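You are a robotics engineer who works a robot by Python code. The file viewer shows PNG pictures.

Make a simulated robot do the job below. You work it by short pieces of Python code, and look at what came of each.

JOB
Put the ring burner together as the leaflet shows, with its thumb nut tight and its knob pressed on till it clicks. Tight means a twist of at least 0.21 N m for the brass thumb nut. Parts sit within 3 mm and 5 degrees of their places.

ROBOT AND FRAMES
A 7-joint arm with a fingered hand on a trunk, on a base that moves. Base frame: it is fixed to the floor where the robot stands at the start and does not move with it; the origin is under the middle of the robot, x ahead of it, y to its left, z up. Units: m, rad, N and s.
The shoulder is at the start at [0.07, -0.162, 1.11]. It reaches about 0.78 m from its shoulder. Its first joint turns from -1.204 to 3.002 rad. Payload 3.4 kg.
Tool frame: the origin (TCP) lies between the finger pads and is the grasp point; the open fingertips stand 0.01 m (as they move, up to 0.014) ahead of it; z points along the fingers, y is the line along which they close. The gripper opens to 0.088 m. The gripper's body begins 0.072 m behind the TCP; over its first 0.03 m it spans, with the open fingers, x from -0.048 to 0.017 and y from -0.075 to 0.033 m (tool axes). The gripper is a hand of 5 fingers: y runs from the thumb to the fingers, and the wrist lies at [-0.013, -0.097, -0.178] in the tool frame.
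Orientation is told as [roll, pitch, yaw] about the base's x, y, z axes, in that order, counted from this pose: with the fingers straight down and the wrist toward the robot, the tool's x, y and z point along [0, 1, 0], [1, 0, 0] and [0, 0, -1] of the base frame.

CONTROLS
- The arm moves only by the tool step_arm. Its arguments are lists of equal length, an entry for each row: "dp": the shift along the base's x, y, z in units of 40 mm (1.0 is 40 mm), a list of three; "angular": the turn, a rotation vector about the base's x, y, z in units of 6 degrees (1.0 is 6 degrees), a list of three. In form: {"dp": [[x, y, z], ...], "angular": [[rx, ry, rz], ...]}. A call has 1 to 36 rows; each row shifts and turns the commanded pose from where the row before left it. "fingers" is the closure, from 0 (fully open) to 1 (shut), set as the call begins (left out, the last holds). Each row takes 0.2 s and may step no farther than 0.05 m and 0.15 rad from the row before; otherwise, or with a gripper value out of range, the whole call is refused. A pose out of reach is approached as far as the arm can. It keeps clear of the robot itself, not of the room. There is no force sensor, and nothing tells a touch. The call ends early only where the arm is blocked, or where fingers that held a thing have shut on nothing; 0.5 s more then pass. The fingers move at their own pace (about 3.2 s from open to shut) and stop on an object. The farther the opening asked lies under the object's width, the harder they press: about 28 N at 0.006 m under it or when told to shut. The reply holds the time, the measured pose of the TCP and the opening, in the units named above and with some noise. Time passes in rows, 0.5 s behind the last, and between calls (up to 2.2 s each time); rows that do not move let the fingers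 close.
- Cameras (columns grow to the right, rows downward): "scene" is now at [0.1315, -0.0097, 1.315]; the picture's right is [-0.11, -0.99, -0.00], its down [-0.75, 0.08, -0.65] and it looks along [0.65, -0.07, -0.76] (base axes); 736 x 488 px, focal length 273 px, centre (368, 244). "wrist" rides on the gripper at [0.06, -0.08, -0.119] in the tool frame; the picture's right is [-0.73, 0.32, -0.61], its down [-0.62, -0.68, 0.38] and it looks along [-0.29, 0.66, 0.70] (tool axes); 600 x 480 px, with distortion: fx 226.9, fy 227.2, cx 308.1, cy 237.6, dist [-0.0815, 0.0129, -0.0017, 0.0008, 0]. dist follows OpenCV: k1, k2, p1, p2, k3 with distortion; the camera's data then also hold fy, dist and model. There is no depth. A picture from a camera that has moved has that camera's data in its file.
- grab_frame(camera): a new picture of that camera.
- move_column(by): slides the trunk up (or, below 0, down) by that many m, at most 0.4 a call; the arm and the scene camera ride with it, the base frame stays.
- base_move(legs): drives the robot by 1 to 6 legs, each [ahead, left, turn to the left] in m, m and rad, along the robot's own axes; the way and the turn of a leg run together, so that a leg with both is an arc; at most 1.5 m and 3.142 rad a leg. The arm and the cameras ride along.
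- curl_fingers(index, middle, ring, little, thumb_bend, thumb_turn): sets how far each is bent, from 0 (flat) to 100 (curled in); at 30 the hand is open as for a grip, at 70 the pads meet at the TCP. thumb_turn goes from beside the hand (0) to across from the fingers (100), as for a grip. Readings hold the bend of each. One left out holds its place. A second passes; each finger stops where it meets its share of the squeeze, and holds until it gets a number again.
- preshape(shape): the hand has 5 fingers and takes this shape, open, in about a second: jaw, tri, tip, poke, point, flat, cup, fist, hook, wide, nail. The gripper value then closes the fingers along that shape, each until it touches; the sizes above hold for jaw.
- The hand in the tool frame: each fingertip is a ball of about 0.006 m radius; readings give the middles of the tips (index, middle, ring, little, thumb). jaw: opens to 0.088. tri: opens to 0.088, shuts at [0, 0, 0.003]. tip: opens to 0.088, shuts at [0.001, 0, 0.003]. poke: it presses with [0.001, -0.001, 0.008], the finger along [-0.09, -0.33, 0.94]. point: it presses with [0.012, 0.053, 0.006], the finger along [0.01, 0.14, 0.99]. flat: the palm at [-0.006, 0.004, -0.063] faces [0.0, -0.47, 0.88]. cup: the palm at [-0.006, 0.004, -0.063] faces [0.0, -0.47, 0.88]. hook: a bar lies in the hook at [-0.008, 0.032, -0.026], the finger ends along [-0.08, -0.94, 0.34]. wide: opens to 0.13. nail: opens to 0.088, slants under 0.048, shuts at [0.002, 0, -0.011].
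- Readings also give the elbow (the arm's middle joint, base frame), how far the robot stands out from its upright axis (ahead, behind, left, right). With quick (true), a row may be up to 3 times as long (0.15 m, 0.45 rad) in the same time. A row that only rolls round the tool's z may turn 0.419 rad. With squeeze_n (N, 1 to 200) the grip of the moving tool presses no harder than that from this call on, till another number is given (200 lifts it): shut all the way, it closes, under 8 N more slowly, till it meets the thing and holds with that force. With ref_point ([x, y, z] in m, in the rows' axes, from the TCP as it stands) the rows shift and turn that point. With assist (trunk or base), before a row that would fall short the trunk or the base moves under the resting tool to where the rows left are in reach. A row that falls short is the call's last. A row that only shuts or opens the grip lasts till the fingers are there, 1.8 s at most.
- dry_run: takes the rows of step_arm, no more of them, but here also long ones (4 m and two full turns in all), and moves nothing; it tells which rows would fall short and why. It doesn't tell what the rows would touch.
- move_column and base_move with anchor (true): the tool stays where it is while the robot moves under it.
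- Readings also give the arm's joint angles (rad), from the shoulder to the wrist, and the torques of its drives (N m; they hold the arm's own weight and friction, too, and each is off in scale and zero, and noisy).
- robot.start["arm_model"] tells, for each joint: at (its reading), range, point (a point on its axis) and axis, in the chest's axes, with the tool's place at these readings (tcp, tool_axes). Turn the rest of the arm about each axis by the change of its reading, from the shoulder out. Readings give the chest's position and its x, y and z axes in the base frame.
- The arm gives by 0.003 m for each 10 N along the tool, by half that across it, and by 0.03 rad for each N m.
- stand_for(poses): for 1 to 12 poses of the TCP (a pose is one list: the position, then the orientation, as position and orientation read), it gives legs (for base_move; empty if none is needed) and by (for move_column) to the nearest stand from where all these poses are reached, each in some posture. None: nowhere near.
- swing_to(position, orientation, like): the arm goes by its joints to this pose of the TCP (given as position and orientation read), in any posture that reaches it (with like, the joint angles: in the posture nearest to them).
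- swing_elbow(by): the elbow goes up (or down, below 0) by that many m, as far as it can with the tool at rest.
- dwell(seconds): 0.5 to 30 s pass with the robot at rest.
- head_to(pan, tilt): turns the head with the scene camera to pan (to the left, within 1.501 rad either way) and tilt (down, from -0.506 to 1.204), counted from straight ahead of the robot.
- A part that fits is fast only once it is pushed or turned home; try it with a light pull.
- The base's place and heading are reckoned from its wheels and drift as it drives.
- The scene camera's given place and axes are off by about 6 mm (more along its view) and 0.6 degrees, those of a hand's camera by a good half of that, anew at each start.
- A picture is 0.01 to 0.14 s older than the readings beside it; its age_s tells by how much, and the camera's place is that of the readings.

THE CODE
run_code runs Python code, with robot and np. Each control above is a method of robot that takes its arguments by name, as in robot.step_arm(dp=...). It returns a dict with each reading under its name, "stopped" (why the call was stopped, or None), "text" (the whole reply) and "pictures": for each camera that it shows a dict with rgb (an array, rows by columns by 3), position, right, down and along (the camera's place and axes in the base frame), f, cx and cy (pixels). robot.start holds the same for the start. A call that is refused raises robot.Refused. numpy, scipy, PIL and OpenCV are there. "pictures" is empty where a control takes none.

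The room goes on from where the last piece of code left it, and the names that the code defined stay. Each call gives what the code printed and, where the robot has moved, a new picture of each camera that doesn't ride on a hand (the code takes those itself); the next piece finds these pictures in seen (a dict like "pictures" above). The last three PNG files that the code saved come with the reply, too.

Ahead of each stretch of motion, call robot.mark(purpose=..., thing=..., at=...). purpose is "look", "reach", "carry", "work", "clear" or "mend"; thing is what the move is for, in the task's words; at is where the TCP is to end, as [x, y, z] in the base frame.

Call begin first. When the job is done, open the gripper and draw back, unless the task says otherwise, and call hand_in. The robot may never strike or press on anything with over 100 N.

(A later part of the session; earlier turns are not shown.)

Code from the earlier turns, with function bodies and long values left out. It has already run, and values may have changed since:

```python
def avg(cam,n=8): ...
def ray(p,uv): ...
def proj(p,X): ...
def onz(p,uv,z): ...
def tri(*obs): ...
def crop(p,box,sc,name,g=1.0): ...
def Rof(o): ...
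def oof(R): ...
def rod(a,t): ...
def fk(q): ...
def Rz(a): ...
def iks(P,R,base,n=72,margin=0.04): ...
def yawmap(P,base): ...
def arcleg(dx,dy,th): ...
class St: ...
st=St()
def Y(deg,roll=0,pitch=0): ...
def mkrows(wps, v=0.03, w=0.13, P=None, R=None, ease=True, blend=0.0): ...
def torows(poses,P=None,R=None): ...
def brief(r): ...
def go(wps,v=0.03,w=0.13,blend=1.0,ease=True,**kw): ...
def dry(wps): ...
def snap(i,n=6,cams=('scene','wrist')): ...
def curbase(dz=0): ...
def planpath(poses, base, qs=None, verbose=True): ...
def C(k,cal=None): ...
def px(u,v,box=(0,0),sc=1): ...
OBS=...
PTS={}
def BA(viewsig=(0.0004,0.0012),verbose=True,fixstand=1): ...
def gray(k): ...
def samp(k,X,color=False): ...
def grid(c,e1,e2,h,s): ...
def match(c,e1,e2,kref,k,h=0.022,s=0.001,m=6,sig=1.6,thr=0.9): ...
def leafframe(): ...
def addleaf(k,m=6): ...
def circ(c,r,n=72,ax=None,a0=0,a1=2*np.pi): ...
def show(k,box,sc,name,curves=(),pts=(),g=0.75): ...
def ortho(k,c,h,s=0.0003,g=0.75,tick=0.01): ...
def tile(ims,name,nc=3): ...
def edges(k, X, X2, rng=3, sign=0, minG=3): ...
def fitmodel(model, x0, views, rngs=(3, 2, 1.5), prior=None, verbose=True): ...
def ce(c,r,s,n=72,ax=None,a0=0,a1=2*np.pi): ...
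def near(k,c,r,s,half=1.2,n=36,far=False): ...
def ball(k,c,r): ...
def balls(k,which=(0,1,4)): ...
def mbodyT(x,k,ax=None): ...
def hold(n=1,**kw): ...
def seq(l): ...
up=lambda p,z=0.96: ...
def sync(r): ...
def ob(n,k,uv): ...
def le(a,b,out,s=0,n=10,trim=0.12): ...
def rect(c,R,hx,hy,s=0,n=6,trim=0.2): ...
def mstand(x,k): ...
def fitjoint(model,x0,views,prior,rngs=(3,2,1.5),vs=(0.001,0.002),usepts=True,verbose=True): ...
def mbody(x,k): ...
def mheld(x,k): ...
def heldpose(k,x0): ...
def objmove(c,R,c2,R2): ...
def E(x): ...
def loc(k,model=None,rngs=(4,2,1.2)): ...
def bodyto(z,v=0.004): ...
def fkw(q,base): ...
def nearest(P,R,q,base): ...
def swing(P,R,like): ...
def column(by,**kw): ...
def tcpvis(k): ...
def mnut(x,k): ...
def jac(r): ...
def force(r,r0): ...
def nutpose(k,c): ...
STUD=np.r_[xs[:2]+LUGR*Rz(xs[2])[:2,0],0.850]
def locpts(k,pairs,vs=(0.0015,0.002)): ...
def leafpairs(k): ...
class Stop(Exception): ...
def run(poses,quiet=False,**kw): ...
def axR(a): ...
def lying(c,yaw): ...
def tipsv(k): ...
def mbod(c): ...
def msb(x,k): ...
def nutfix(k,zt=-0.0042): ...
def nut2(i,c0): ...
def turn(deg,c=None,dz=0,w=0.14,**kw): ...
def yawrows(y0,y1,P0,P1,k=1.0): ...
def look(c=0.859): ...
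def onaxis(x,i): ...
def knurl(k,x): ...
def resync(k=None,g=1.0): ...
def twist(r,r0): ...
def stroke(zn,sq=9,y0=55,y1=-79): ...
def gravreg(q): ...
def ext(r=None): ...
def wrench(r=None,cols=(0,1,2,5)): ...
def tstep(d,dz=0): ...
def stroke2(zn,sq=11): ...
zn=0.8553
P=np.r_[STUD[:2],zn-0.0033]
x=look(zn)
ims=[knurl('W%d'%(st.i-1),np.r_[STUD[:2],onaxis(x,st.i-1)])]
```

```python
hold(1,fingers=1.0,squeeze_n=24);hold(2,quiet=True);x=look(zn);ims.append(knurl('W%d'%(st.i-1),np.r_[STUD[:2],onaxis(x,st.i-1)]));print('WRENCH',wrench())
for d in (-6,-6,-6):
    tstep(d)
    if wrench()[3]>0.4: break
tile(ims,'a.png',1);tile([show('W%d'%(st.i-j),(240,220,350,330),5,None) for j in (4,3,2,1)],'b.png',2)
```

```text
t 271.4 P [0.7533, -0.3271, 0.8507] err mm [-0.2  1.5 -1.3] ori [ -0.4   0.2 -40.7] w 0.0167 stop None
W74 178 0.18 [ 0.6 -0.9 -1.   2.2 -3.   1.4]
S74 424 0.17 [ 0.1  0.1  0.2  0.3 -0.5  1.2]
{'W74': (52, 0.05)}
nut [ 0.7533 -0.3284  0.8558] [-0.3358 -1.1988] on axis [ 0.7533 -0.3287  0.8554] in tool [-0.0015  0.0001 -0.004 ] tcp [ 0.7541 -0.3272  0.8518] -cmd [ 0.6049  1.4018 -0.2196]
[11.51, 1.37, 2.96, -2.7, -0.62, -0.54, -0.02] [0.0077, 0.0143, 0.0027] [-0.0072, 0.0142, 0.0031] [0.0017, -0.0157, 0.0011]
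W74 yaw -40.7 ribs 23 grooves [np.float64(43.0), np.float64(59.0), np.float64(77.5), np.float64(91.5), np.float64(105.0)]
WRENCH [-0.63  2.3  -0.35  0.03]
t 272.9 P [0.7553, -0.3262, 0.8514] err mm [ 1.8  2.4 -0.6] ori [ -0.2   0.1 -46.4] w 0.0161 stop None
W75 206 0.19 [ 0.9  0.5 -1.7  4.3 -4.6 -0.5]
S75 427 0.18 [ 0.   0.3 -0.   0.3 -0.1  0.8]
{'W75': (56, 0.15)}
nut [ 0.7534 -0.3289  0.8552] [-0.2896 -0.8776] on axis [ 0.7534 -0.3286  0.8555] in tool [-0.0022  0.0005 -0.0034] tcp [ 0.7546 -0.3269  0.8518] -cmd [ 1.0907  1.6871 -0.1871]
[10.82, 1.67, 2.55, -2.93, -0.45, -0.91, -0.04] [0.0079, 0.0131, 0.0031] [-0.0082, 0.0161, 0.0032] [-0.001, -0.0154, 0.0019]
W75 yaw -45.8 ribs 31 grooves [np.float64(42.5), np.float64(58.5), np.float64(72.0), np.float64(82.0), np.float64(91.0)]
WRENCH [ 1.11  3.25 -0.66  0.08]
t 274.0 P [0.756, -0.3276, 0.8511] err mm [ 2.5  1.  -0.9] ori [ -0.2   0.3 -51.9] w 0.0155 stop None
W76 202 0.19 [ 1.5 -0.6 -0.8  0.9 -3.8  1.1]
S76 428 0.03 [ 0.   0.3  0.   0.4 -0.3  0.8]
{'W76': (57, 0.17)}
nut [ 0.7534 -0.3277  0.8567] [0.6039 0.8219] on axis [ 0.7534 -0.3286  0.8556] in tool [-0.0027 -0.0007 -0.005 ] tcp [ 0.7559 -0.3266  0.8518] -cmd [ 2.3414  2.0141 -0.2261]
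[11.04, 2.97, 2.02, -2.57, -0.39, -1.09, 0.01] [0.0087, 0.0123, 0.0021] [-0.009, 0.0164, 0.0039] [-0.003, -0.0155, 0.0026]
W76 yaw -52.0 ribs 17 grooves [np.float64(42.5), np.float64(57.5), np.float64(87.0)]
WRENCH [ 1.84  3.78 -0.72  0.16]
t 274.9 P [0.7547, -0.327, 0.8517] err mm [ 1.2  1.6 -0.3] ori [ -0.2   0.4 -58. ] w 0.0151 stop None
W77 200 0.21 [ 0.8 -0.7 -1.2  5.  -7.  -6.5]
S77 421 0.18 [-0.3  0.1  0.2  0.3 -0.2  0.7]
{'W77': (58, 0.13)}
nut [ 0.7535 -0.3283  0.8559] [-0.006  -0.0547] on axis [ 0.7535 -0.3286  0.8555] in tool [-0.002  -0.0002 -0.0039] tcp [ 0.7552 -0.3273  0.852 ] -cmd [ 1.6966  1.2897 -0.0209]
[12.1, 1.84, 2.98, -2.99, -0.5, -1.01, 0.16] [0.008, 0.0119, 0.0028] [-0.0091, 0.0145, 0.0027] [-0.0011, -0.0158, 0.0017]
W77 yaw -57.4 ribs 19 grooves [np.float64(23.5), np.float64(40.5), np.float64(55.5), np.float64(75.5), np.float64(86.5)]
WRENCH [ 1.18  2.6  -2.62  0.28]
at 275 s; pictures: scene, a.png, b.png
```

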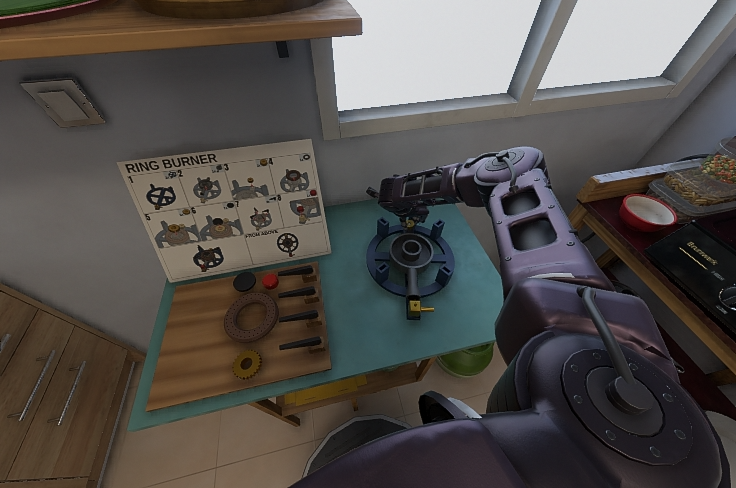

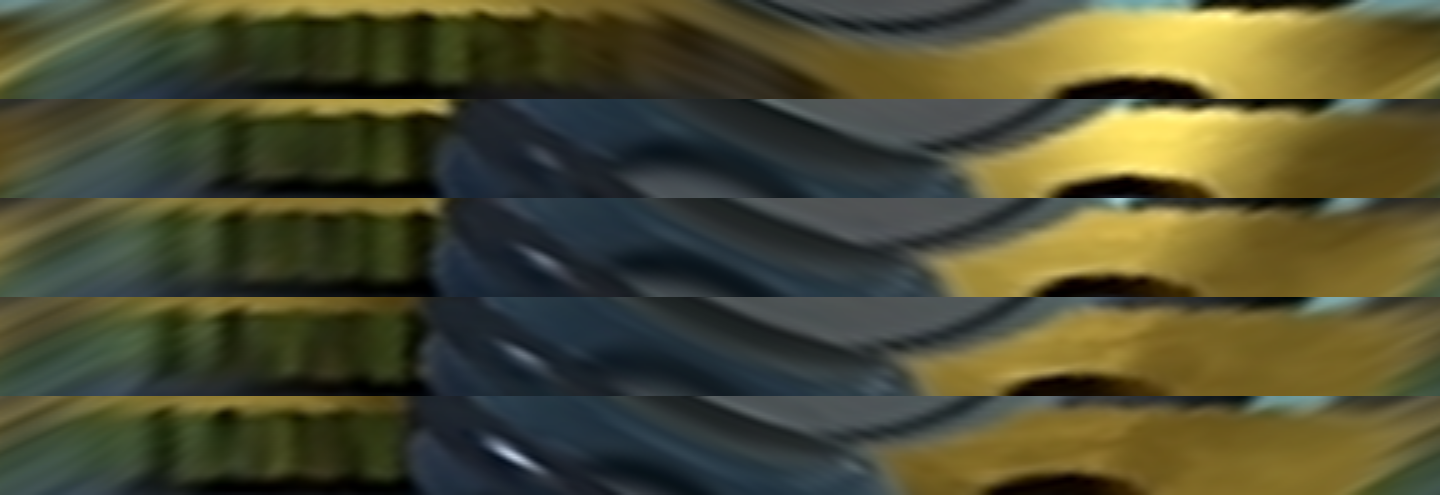

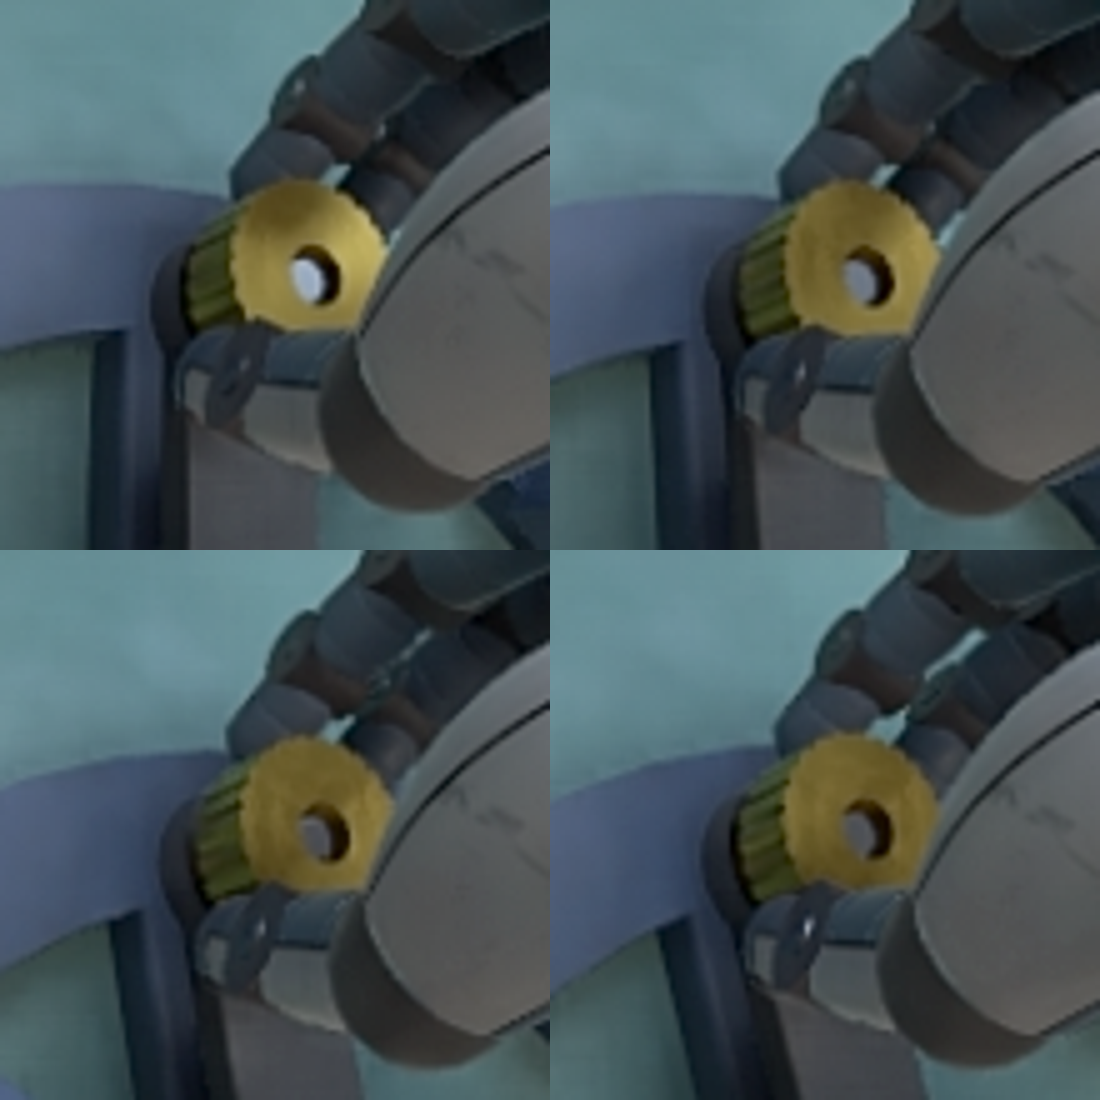

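```python
ims=ims[-1:]
for d in (-6,-6,-6):
    tstep(d)
    if wrench()[3]>0.42 or np.linalg.norm(wrench()[:3])>15: break
tile(ims,'a.png',1);tile([show('W%d'%(st.i-j),(240,220,350,330),5,None) for j in (4,3,2,1)],'b.png',2)
```

```text
t 275.9 P [0.7557, -0.3276, 0.8518] err mm [ 2.2  1.  -0.2] ori [ -0.2   0.2 -63.9] w 0.0151 stop None
W78 198 0.32 [-0.9 -1.1 -0.1  2.4  0.1  0.2]
S78 427 0.19 [-0.2  0.3  0.3  0.6 -0.1  0.6]
{'W78': (56, 0.17)}
nut [ 0.7535 -0.3283  0.8559] [-0.1367  0.5851] on axis [ 0.7535 -0.3286  0.8555] in tool [-0.0024 -0.0001 -0.0043] tcp [ 0.7557 -0.3273  0.8516] -cmd [ 2.1776  1.3391 -0.3542]
[10.5, 2.22, 1.78, -2.44, -0.14, -1.2, 0.14] [0.0073, 0.0125, 0.0027] [-0.0091, 0.0145, 0.0027] [-0.0034, -0.0159, 0.0022]
W78 yaw -63.9 ribs 18 grooves [np.float64(22.0), np.float64(38.0), np.float64(56.5), np.float64(82.5)]
WRENCH [2.73 3.17 0.1  0.33]
t 276.8 P [0.7562, -0.3276, 0.852] err mm [2.7 1.  0. ] ori [ -0.2   0.4 -69.7] w 0.0151 stop None
W79 196 0.22 [ 1.4  0.2 -1.2  4.8 -4.  -3.1]
S79 423 0.18 [-0.1 -0.1  0.5  0.  -0.1  0.6]
{'W79': (56, 0.17)}
nut [ 0.7536 -0.3281  0.8567] [ 0.3769 -0.5556] on axis [ 0.7535 -0.3286  0.8561] in tool [-0.0026 -0.0003 -0.0044] tcp [ 0.7562 -0.3274  0.8522] -cmd [2.6194 1.2002 0.2284]
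[12.35, 2.87, 2.49, -3.11, -0.47, -1.36, 0.26] [0.0069, 0.0116, 0.0029] [-0.0091, 0.0145, 0.0027] [-0.0024, -0.0157, 0.0026]
W79 yaw -69.3 ribs 23 grooves [np.float64(19.0), np.float64(35.0), np.float64(50.5)]
WRENCH [ 2.18  3.32 -3.23  0.42]
t 277.6 P [0.7556, -0.3267, 0.8506] err mm [ 2.1  1.9 -1.4] ori [ -0.2   0.1 -75.6] w 0.016 stop None
W80 183 0.26 [ 0.   0.1  0.3  6.1 -2.7 -0.8]
S80 424 0.18 [ 0.1  0.2  0.1  0.2 -0.2  0.7]
{'W80': (52, 0.16)}
nut [ 0.7535 -0.3283  0.8562] [ 0.0861 -0.074 ] on axis [ 0.7534 -0.3286  0.8559] in tool [-0.0032  0.0001 -0.0047] tcp [ 0.7565 -0.3274  0.8515] -cmd [ 3.0094  1.274  -0.5232]
[11.6, 2.98, 1.31, -2.95, -0.11, -1.5, 0.24] [0.0072, 0.0118, 0.0019] [-0.0132, 0.0138, 0.0029] [-0.0024, -0.0157, 0.0026]
W80 yaw -75.3 ribs 23 grooves [np.float64(12.5), np.float64(31.5), np.float64(47.0), np.float64(65.0)]
WRENCH [ 3.67  3.55 -1.22  0.46]
at 278 s; pictures: scene, a.png, b.png
```

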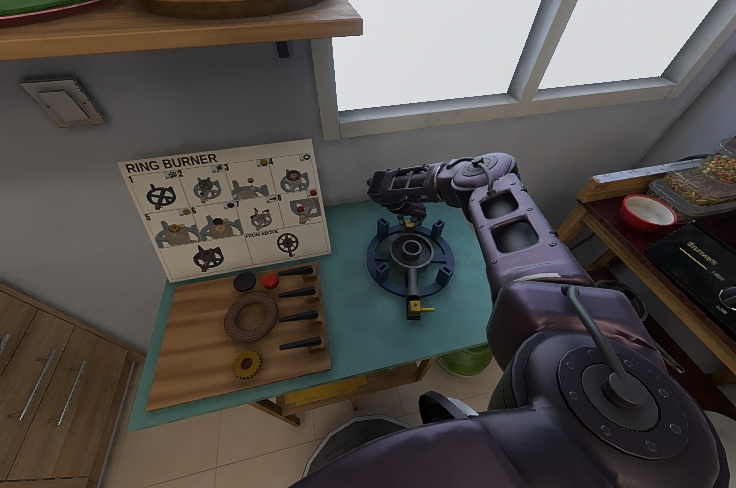

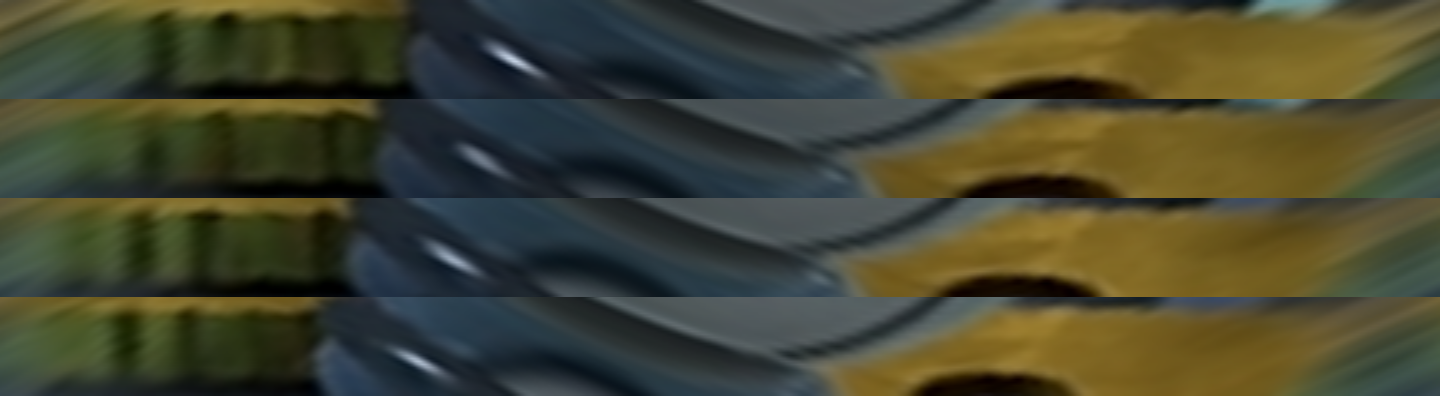

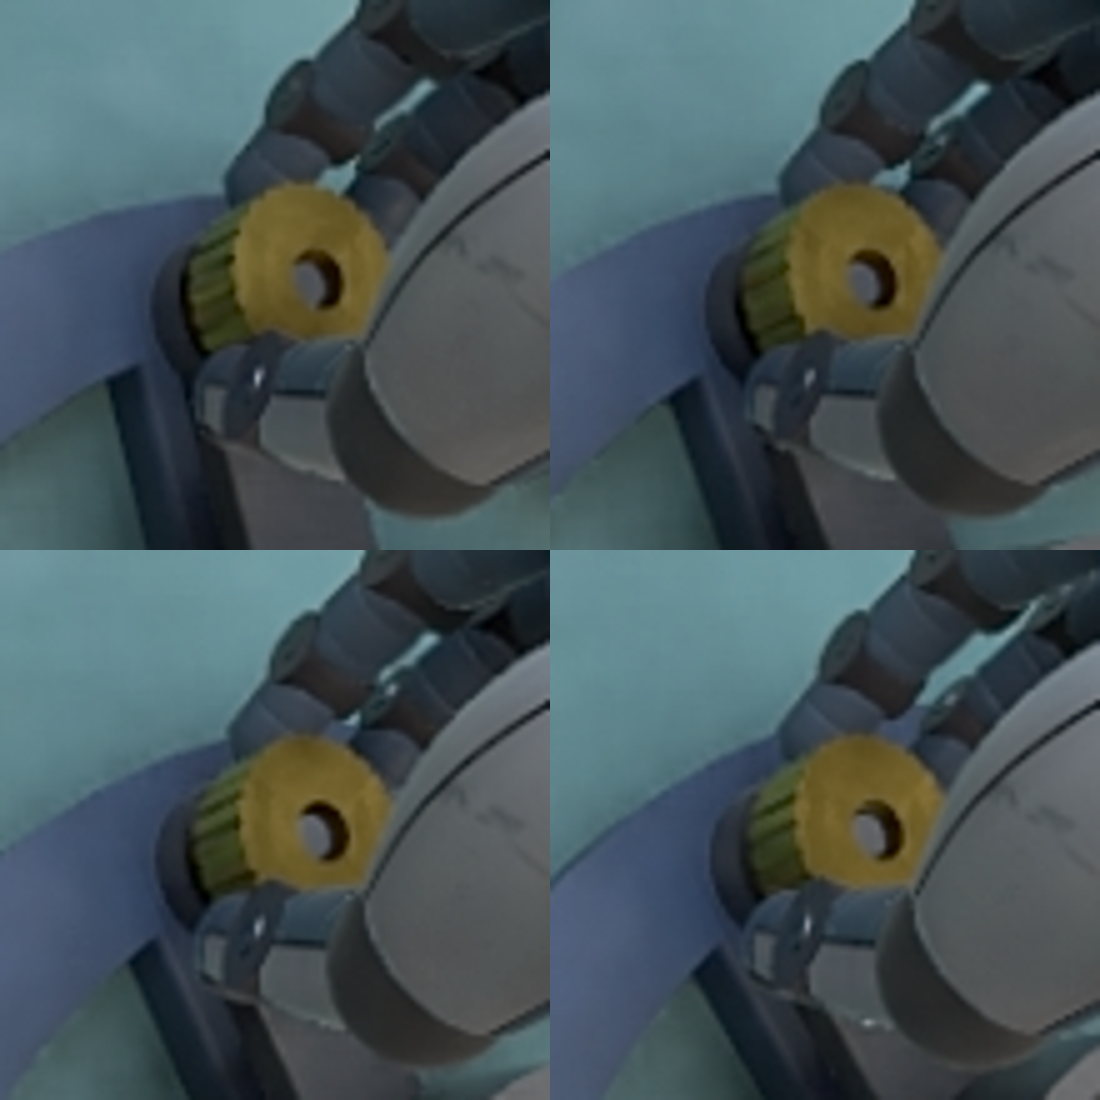

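```python
robot.mark(purpose='clear',thing='thumb nut',at=[0.7535,-0.3286,0.92])
hold(1,fingers=0.55);print(wrench())
r=go([((0.7535,-0.3286,0.88),None,0.015),((0.745,-0.32,0.93),Y(-55))]);snap(81);loc('W81',msb)
locpts('W16',[(PTS[n],OBS[n]['W16']) for n in OBS if 'W16' in OBS[n]])
def mring(x,k): return [near(k,x[:3],x[3],0,1.1),near(k,x[:3],x[4],0,1.1,far=True)]
xr=fitmodel(mring,[0.554,0.106,0.845,0.055,0.038],['W3','W4','W5','W6','W7','W16','W21','W23'],rngs=(3,2,1.2));print(xr)
cu=[circ(xr[:3],xr[3]),circ(xr[:3],xr[4]),circ(np.r_[xr[:2],0.8268],0.052),circ(np.r_[xr[:2],0.832],0.058)]
tile([show('W21',(170,30,320,170),5,None,cu),show('W23',(0,240,150,400),4.5,None,cu),show('W5',(310,290,420,450),4.5,None,cu),show('W28',(300,0,500,160),4,None,cu)],'a.png',2)
show('W81',(0,0,600,480),1.6,'b.png');show('W28',(0,0,600,480),2,'c.png')
```

```text
t 279.0 P [0.7549, -0.3281, 0.8517] err mm [ 1.4  0.5 -0.3] ori [ -0.3   0.2 -76.4] w 0.0411 stop None
[ 0.04 -0.21 -0.43 -0.  ]
t 280.7 P [0.747, -0.319, 0.9305] err mm [2.  1.  0.5] ori [ -0.3  -0.1 -55.6] w 0.0411 stop None
W81 308 0.17 [ 1.4  1.7  1.1  3.7 -2.5  1.3]
W16 19 [ 0.5  0.2 -0.2  0.7  0.9 -0. ] 0.06
{'W3': (24, 0.4), 'W4': (25, 0.25), 'W5': (25, 0.36), 'W6': (21, 0.53), 'W7': (26, 0.41), 'W16': (19, 0.31), 'W21': (4, 0.7), 'W23': (6, 0.77)}
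[0.5545 0.1073 0.8425 0.0516 0.0407]
at 281 s; pictures: scene, a.png, b.png, c.png
```

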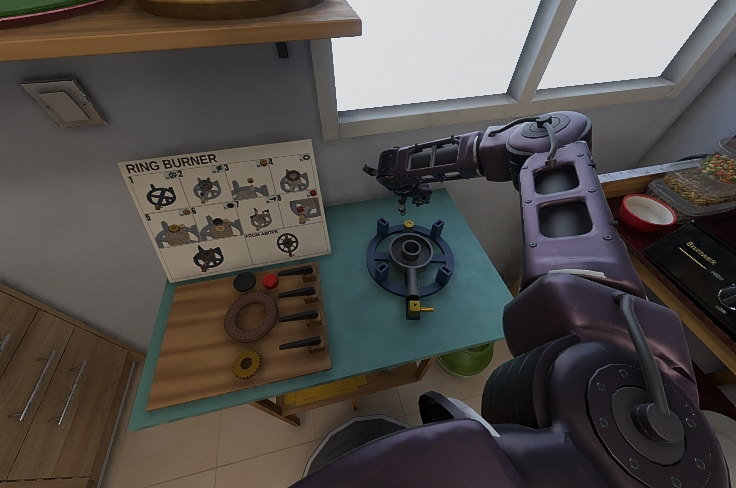

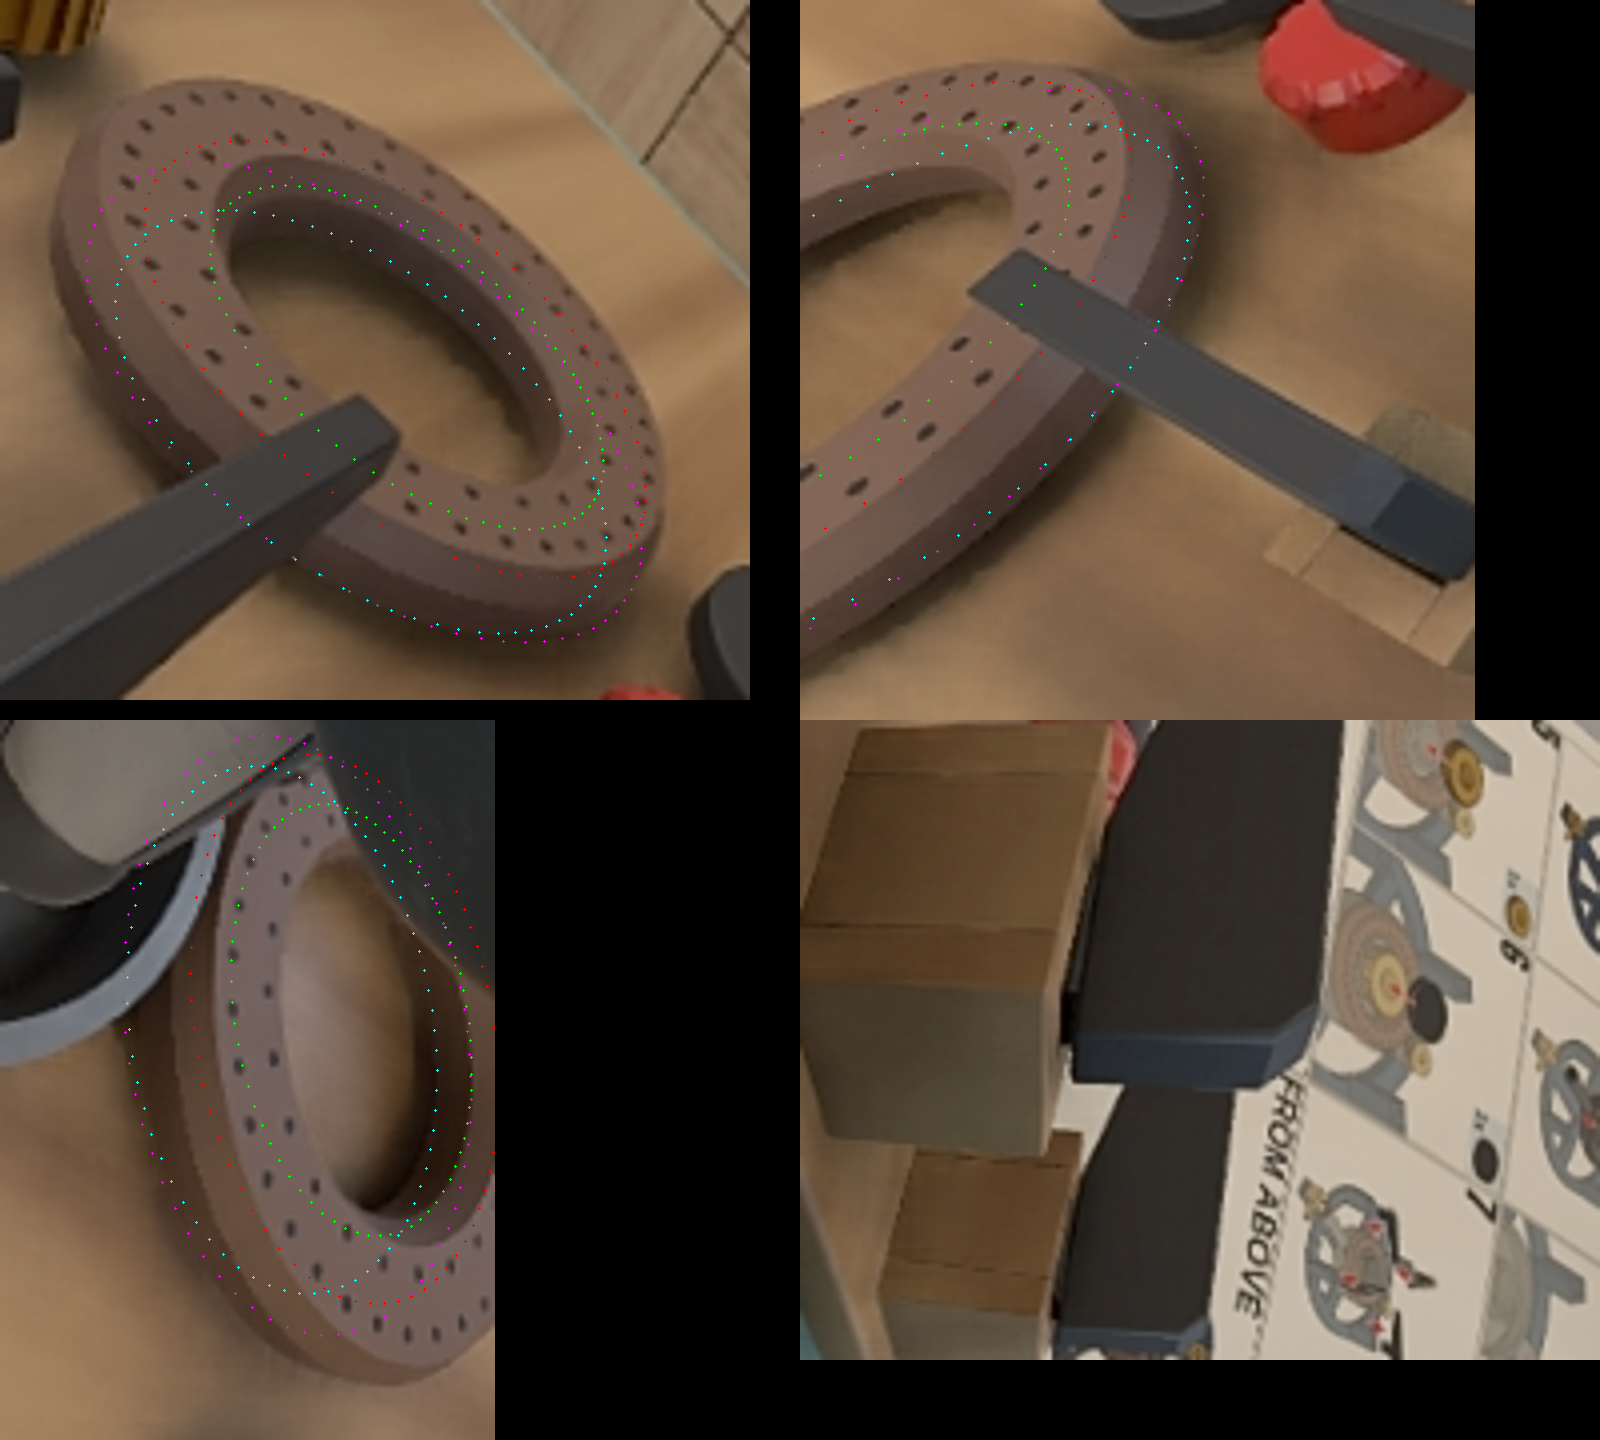

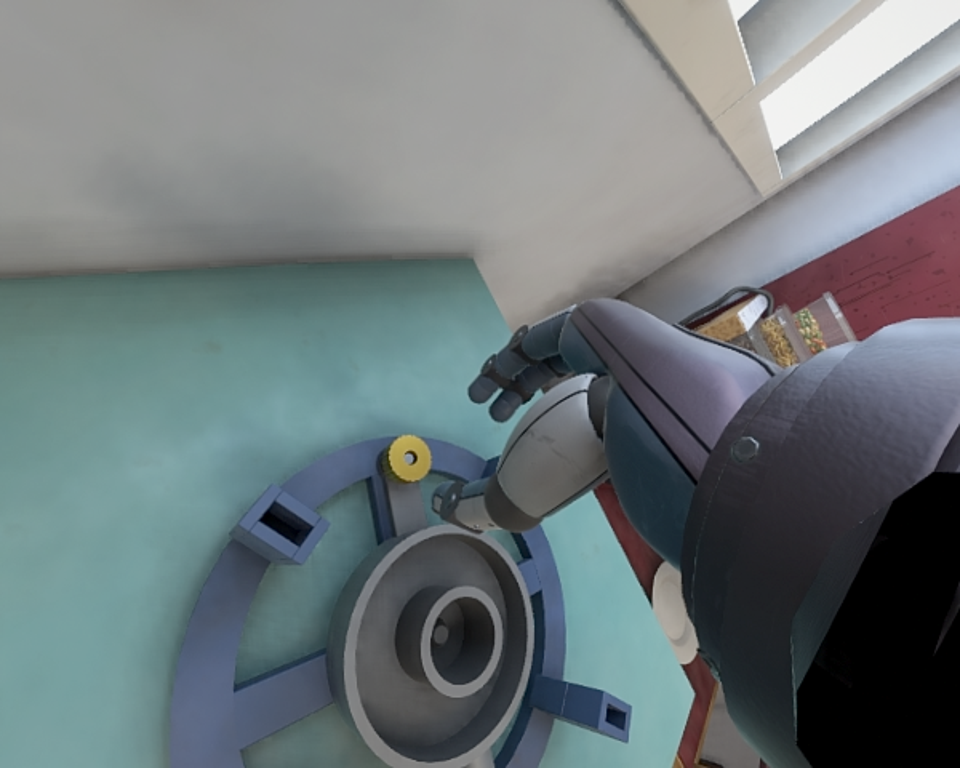

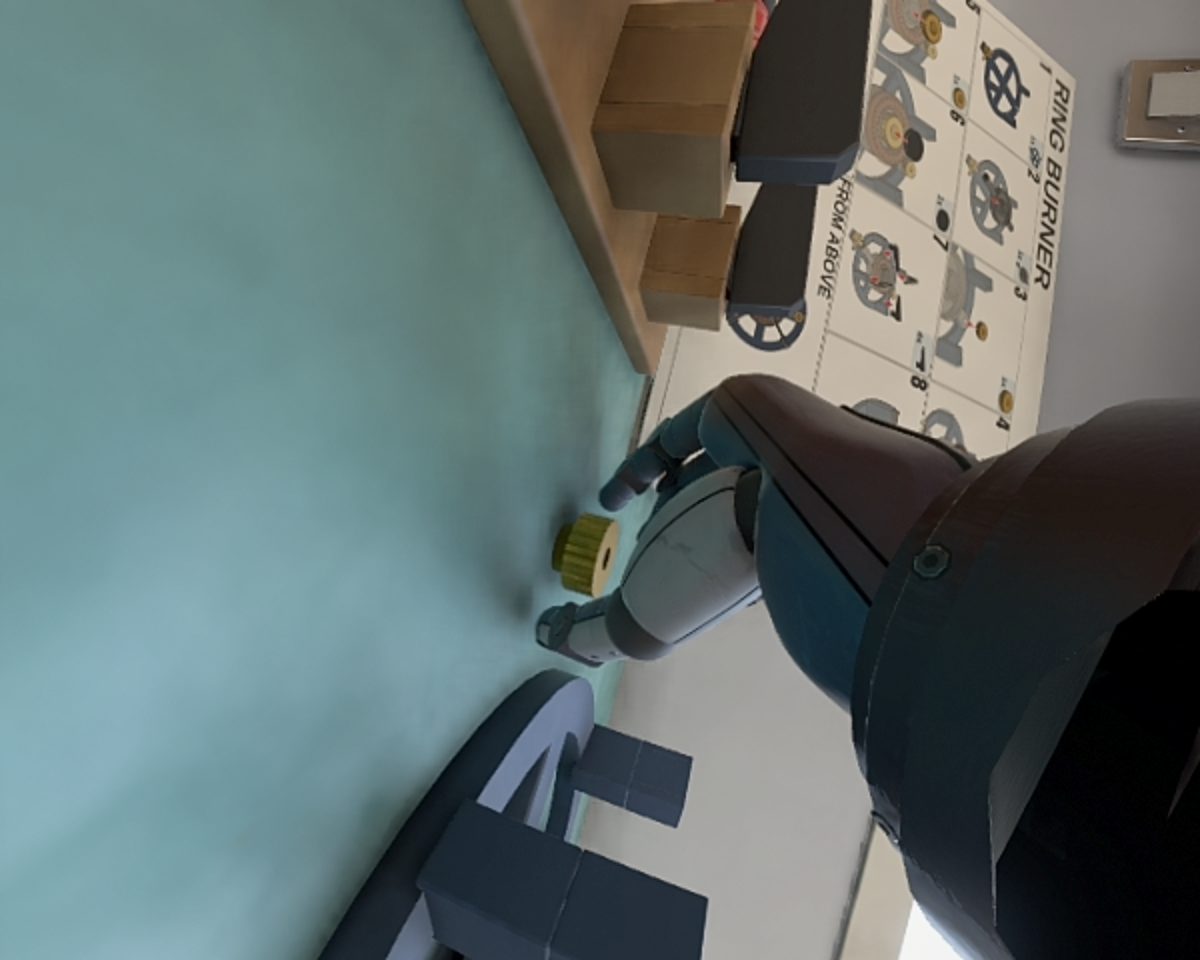

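```python
def mring(x,k,ax=None):
    c=np.array(x[:3]);zz=np.array([0,0,1.]) if ax is None else ax[:,2];d=C(k)['position']-c;a=np.arctan2(d[1],d[0])
    f=lambda cc,r,s,a,h:ce(cc,r,s,36,ax,a-h,a+h)
    return [f(c,x[3],-1,a,1.1),f(c,x[4],1,a+np.pi,1.1),f(c-x[6]*zz,x[5],-1,a,0.9),f(c-x[7]*zz,x[5],[.5,.3,-.8],a,1.1),f(c,x[3],[.5,.3,-.8],a+np.pi,0.9)]
xr=fitmodel(mring,[0.5525,0.1045,0.850,0.0555,0.038,0.058,0.007,0.015],['W3','W4','W5','W6','W7','W16','W21','W23'],rngs=(3,2,1.2));print(xr)
tile([show(k,b,s,None,[m[0] for m in mring(xr,k)]) for k,b,s in (('W21',(170,30,320,170),5),('W23',(0,240,150,400),4.5),('W5',(310,290,420,450),4.5),('W7',(105,325,240,455),5))],'a.png',2)
```

```text
{'W3': (115, 0.2), 'W4': (99, 0.21), 'W5': (85, 0.17), 'W6': (88, 0.18), 'W7': (77, 0.19), 'W16': (122, 0.38), 'W21': (129, 0.18), 'W23': (37, 0.42)}
[0.5518 0.1034 0.8493 0.056  0.038  0.0602 0.0057 0.0137]
at 281 s; pictures: a.png
```

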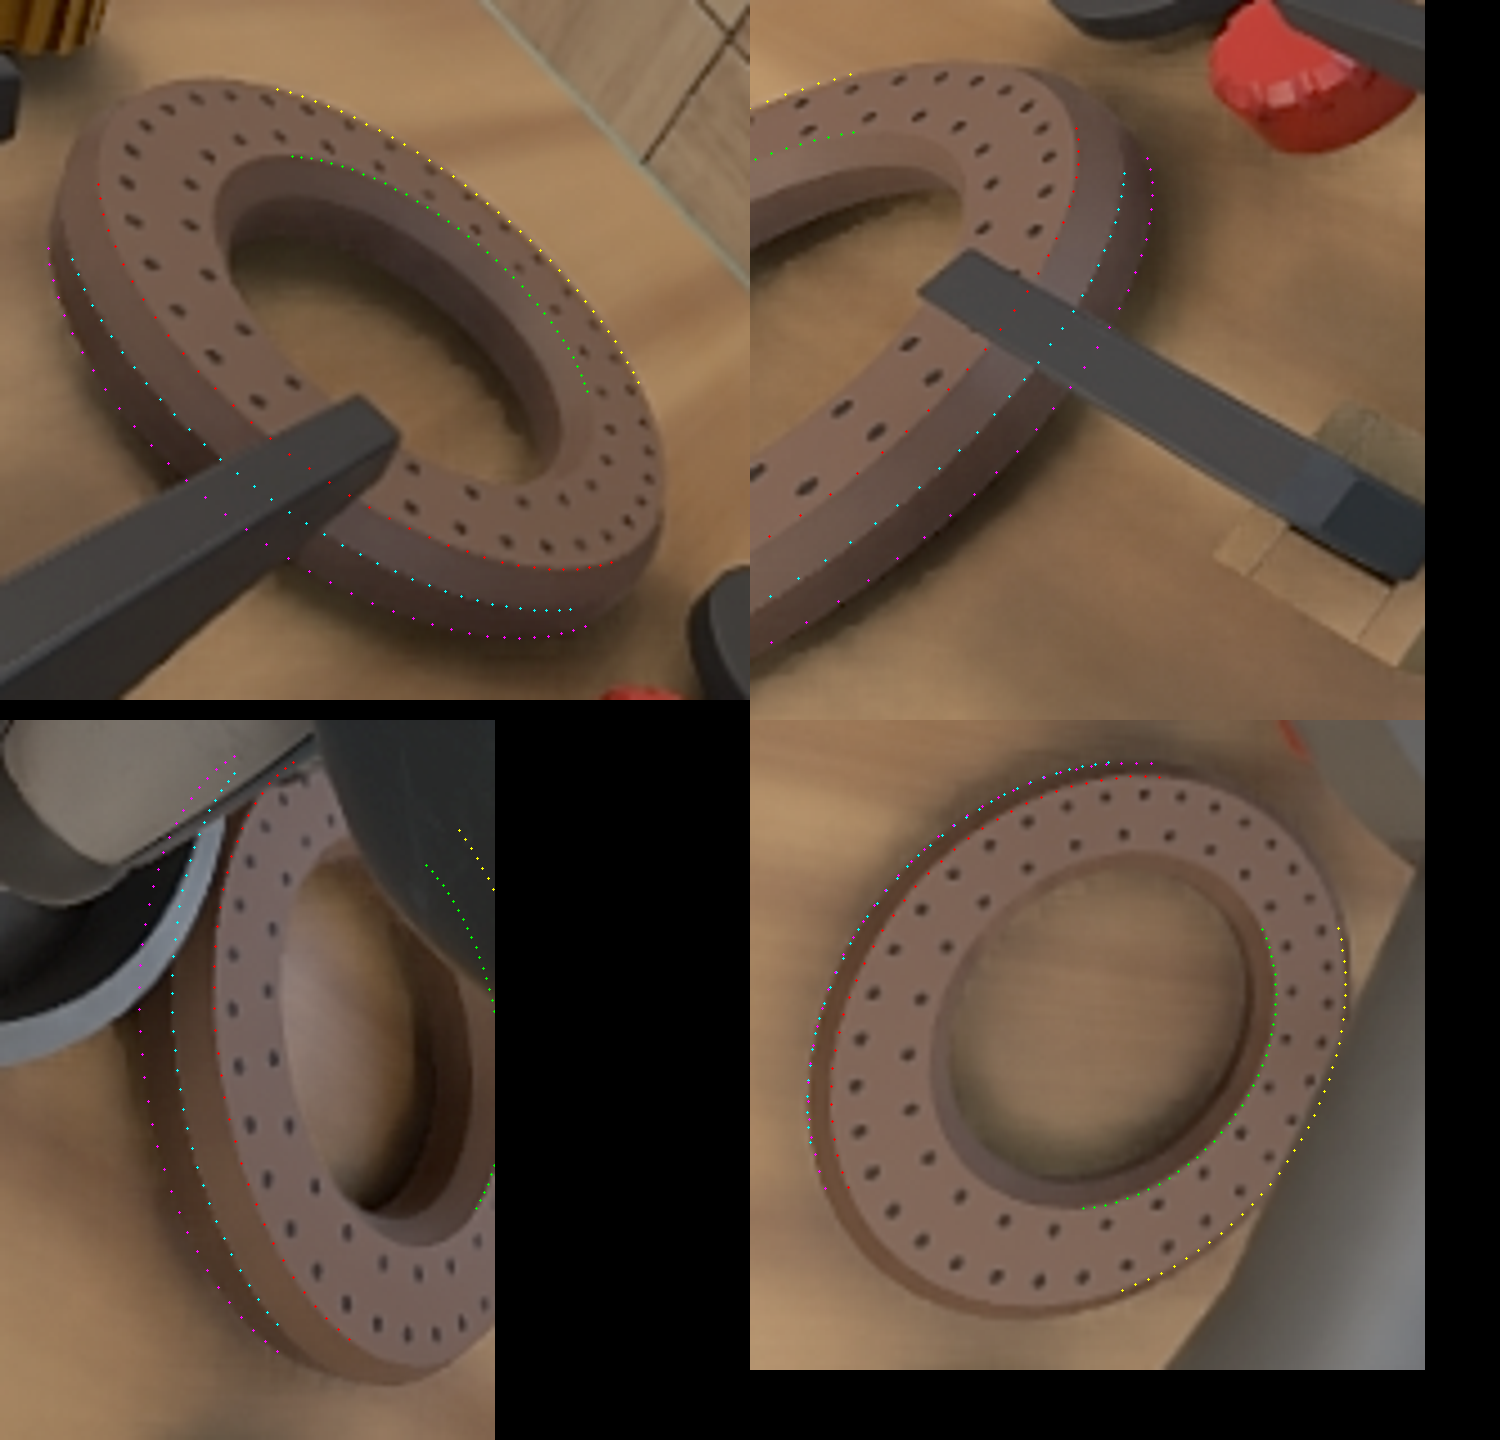

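```python
resync('W81',0.5)
robot.mark(purpose='reach',thing='burner ring',at=[0.552,0.103,0.83])
dry([((0.64,-0.1,0.96),Y(20)),((0.552,0.103,0.93),Y(50)),((0.552,0.103,0.828),Y(50)),((0.552,0.103,0.93),Y(50)),((0.656,-0.306,0.93),Y(40)),((0.656,-0.306,0.853),Y(40))])
r=go([((0.64,-0.1,0.955),Y(20)),((0.552,0.103,0.925),Y(50))],blend=2.5,squeeze_n=200)
st.r=robot.preshape(shape='wide');print(st.r['fingertips'],st.r['grip_width'],st.r['bend'])
snap(82);locpts('W82',leafpairs('W82'));print(tcpvis('W82')[0],st.P)
show('W82',(0,0,600,480),2,'a.png',balls('W82',range(5))+[m[0] for m in mring(xr,'W82')])
show('S82',(170,220,330,380),6,'b.png',balls('S82',range(5)))
```

```text
every row is in reach
fingertips at the last pose, as now bent (base frame): [[0.672, -0.283, 0.849], [0.682, -0.295, 0.849], [0.666, -0.325, 0.899], [0.671, -0.334, 0.904], [0.636, -0.322, 0.85]]
t 285.1 P [0.5523, 0.1046, 0.9257] err mm [0.3 1.6 0.7] ori [ 0.   0.1 49.7] w 0.0411 stop None
[[0.0045, 0.0692, -0.0115], [-0.0086, 0.0694, -0.0084], [-0.024, 0.0673, -0.0109], [-0.0394, 0.0591, -0.026], [-0.0002, -0.0702, -0.0127]] 0.1282 [14.0, 17.0, 16.0, 12.0, 0.0, 100.0]
W82 13 [ 0.1 -1.1 -0.2  0.8  0.   0.2] 0.02
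[0.5527 0.1048 0.9241] [0.552 0.103 0.925]
at 286 s; pictures: scene, a.png, b.png
```

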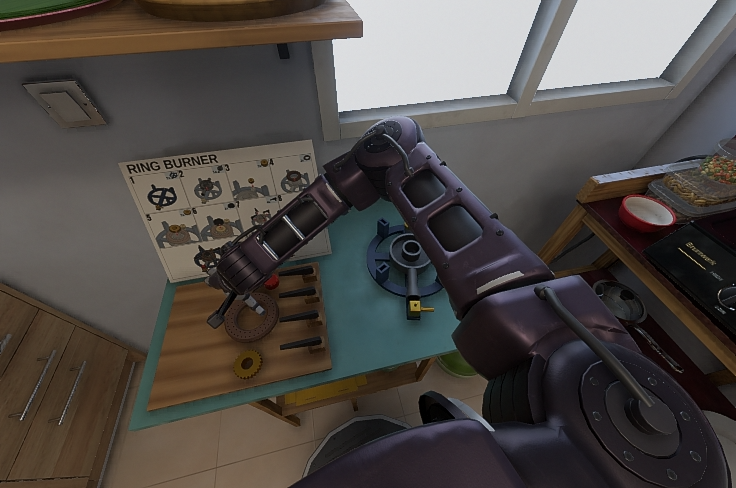

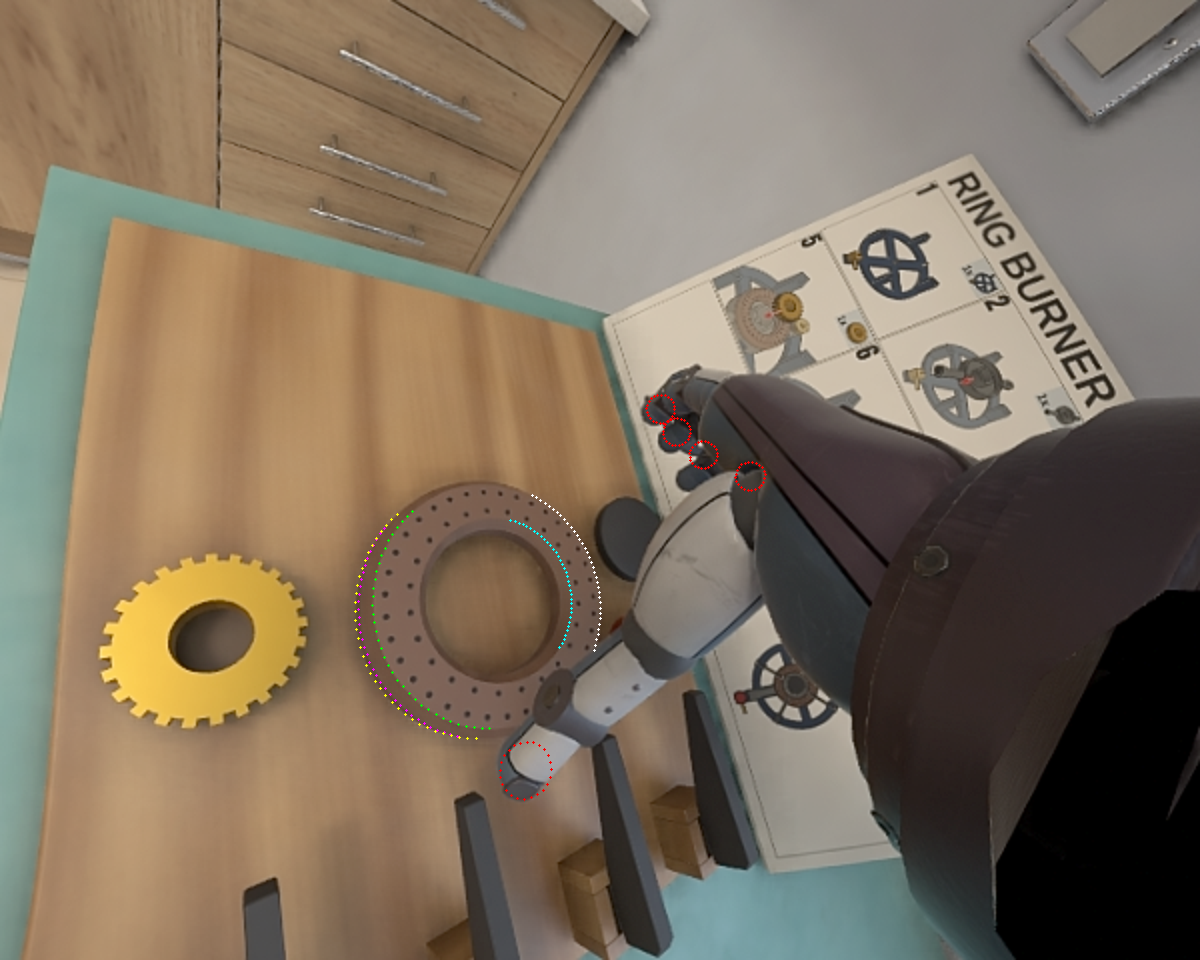

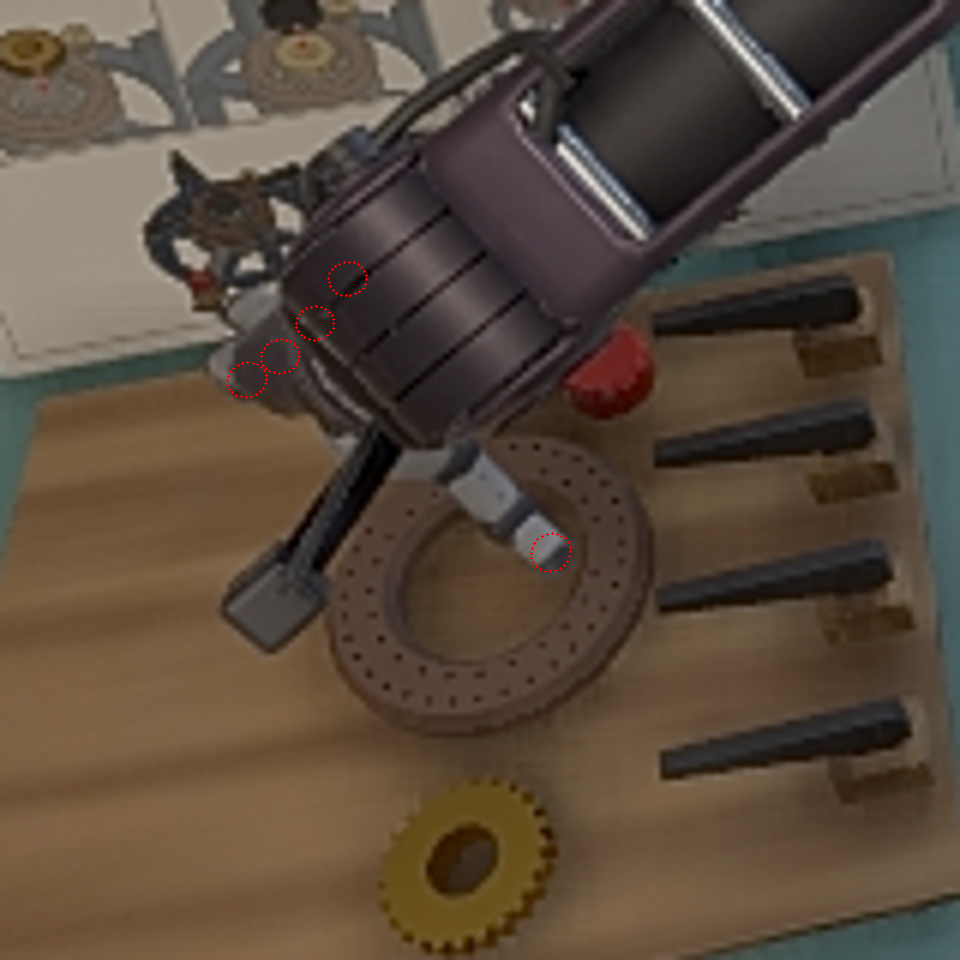

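```python
resync('W82')
G=np.r_[xr[:2],0.8318]-Y(50)@[-0.0045,-0.0005,0]
r=go([(G+[0,0,0.06],None,0.02),(G+[0,0,0.015],None,0.012)],squeeze_n=18)
snap(83);locpts('W83',leafpairs('W83'));print(tcpvis('W83')[0],st.P,wrench());resync('W83',0.8)
r=go([(G,None,0.005)])
snap(84);locpts('W84',leafpairs('W84'));print(tcpvis('W84')[0],st.P,wrench(),r['fingertips'])
show('W84',(150,140,420,430),4,'a.png',balls('W84',range(5))+[m[0] for m in mring(xr,'W84')])
show('S84',(190,250,310,370),7,'b.png',balls('S84',range(5)))
```

```text
t 287.8 P [0.5492, 0.1046, 0.8483] err mm [ 0.5 -2.1  1.5] ori [-0.1  0.2 49.7] w 0.1296 stop None
W83 13 [0.2 0.6 0.  0.3 0.3 1.4] 0.06
[0.5492 0.1046 0.8467] [0.5487 0.1067 0.8468] [ 0.16 -0.47 -0.1  -0.01]
t 289.3 P [0.5477, 0.1075, 0.8347] err mm [-1.   0.8  2.9] ori [-0.1  0.3 49.7] w 0.1299 stop None
W84 10 [ 0.8  1.5 -0.4 -0.   1.   0.8] 0.04
[0.5475 0.1073 0.8347] [0.5487 0.1067 0.8318] [-0.41 -2.36  4.17  0.01] [[0.0053, 0.0706, -0.0115], [-0.0087, 0.0714, -0.0115], [-0.0229, 0.0708, -0.0151], [-0.0394, 0.0652, -0.0322], [-0.0006, -0.0713, -0.0131]]
at 289 s; pictures: scene, a.png, b.png
```

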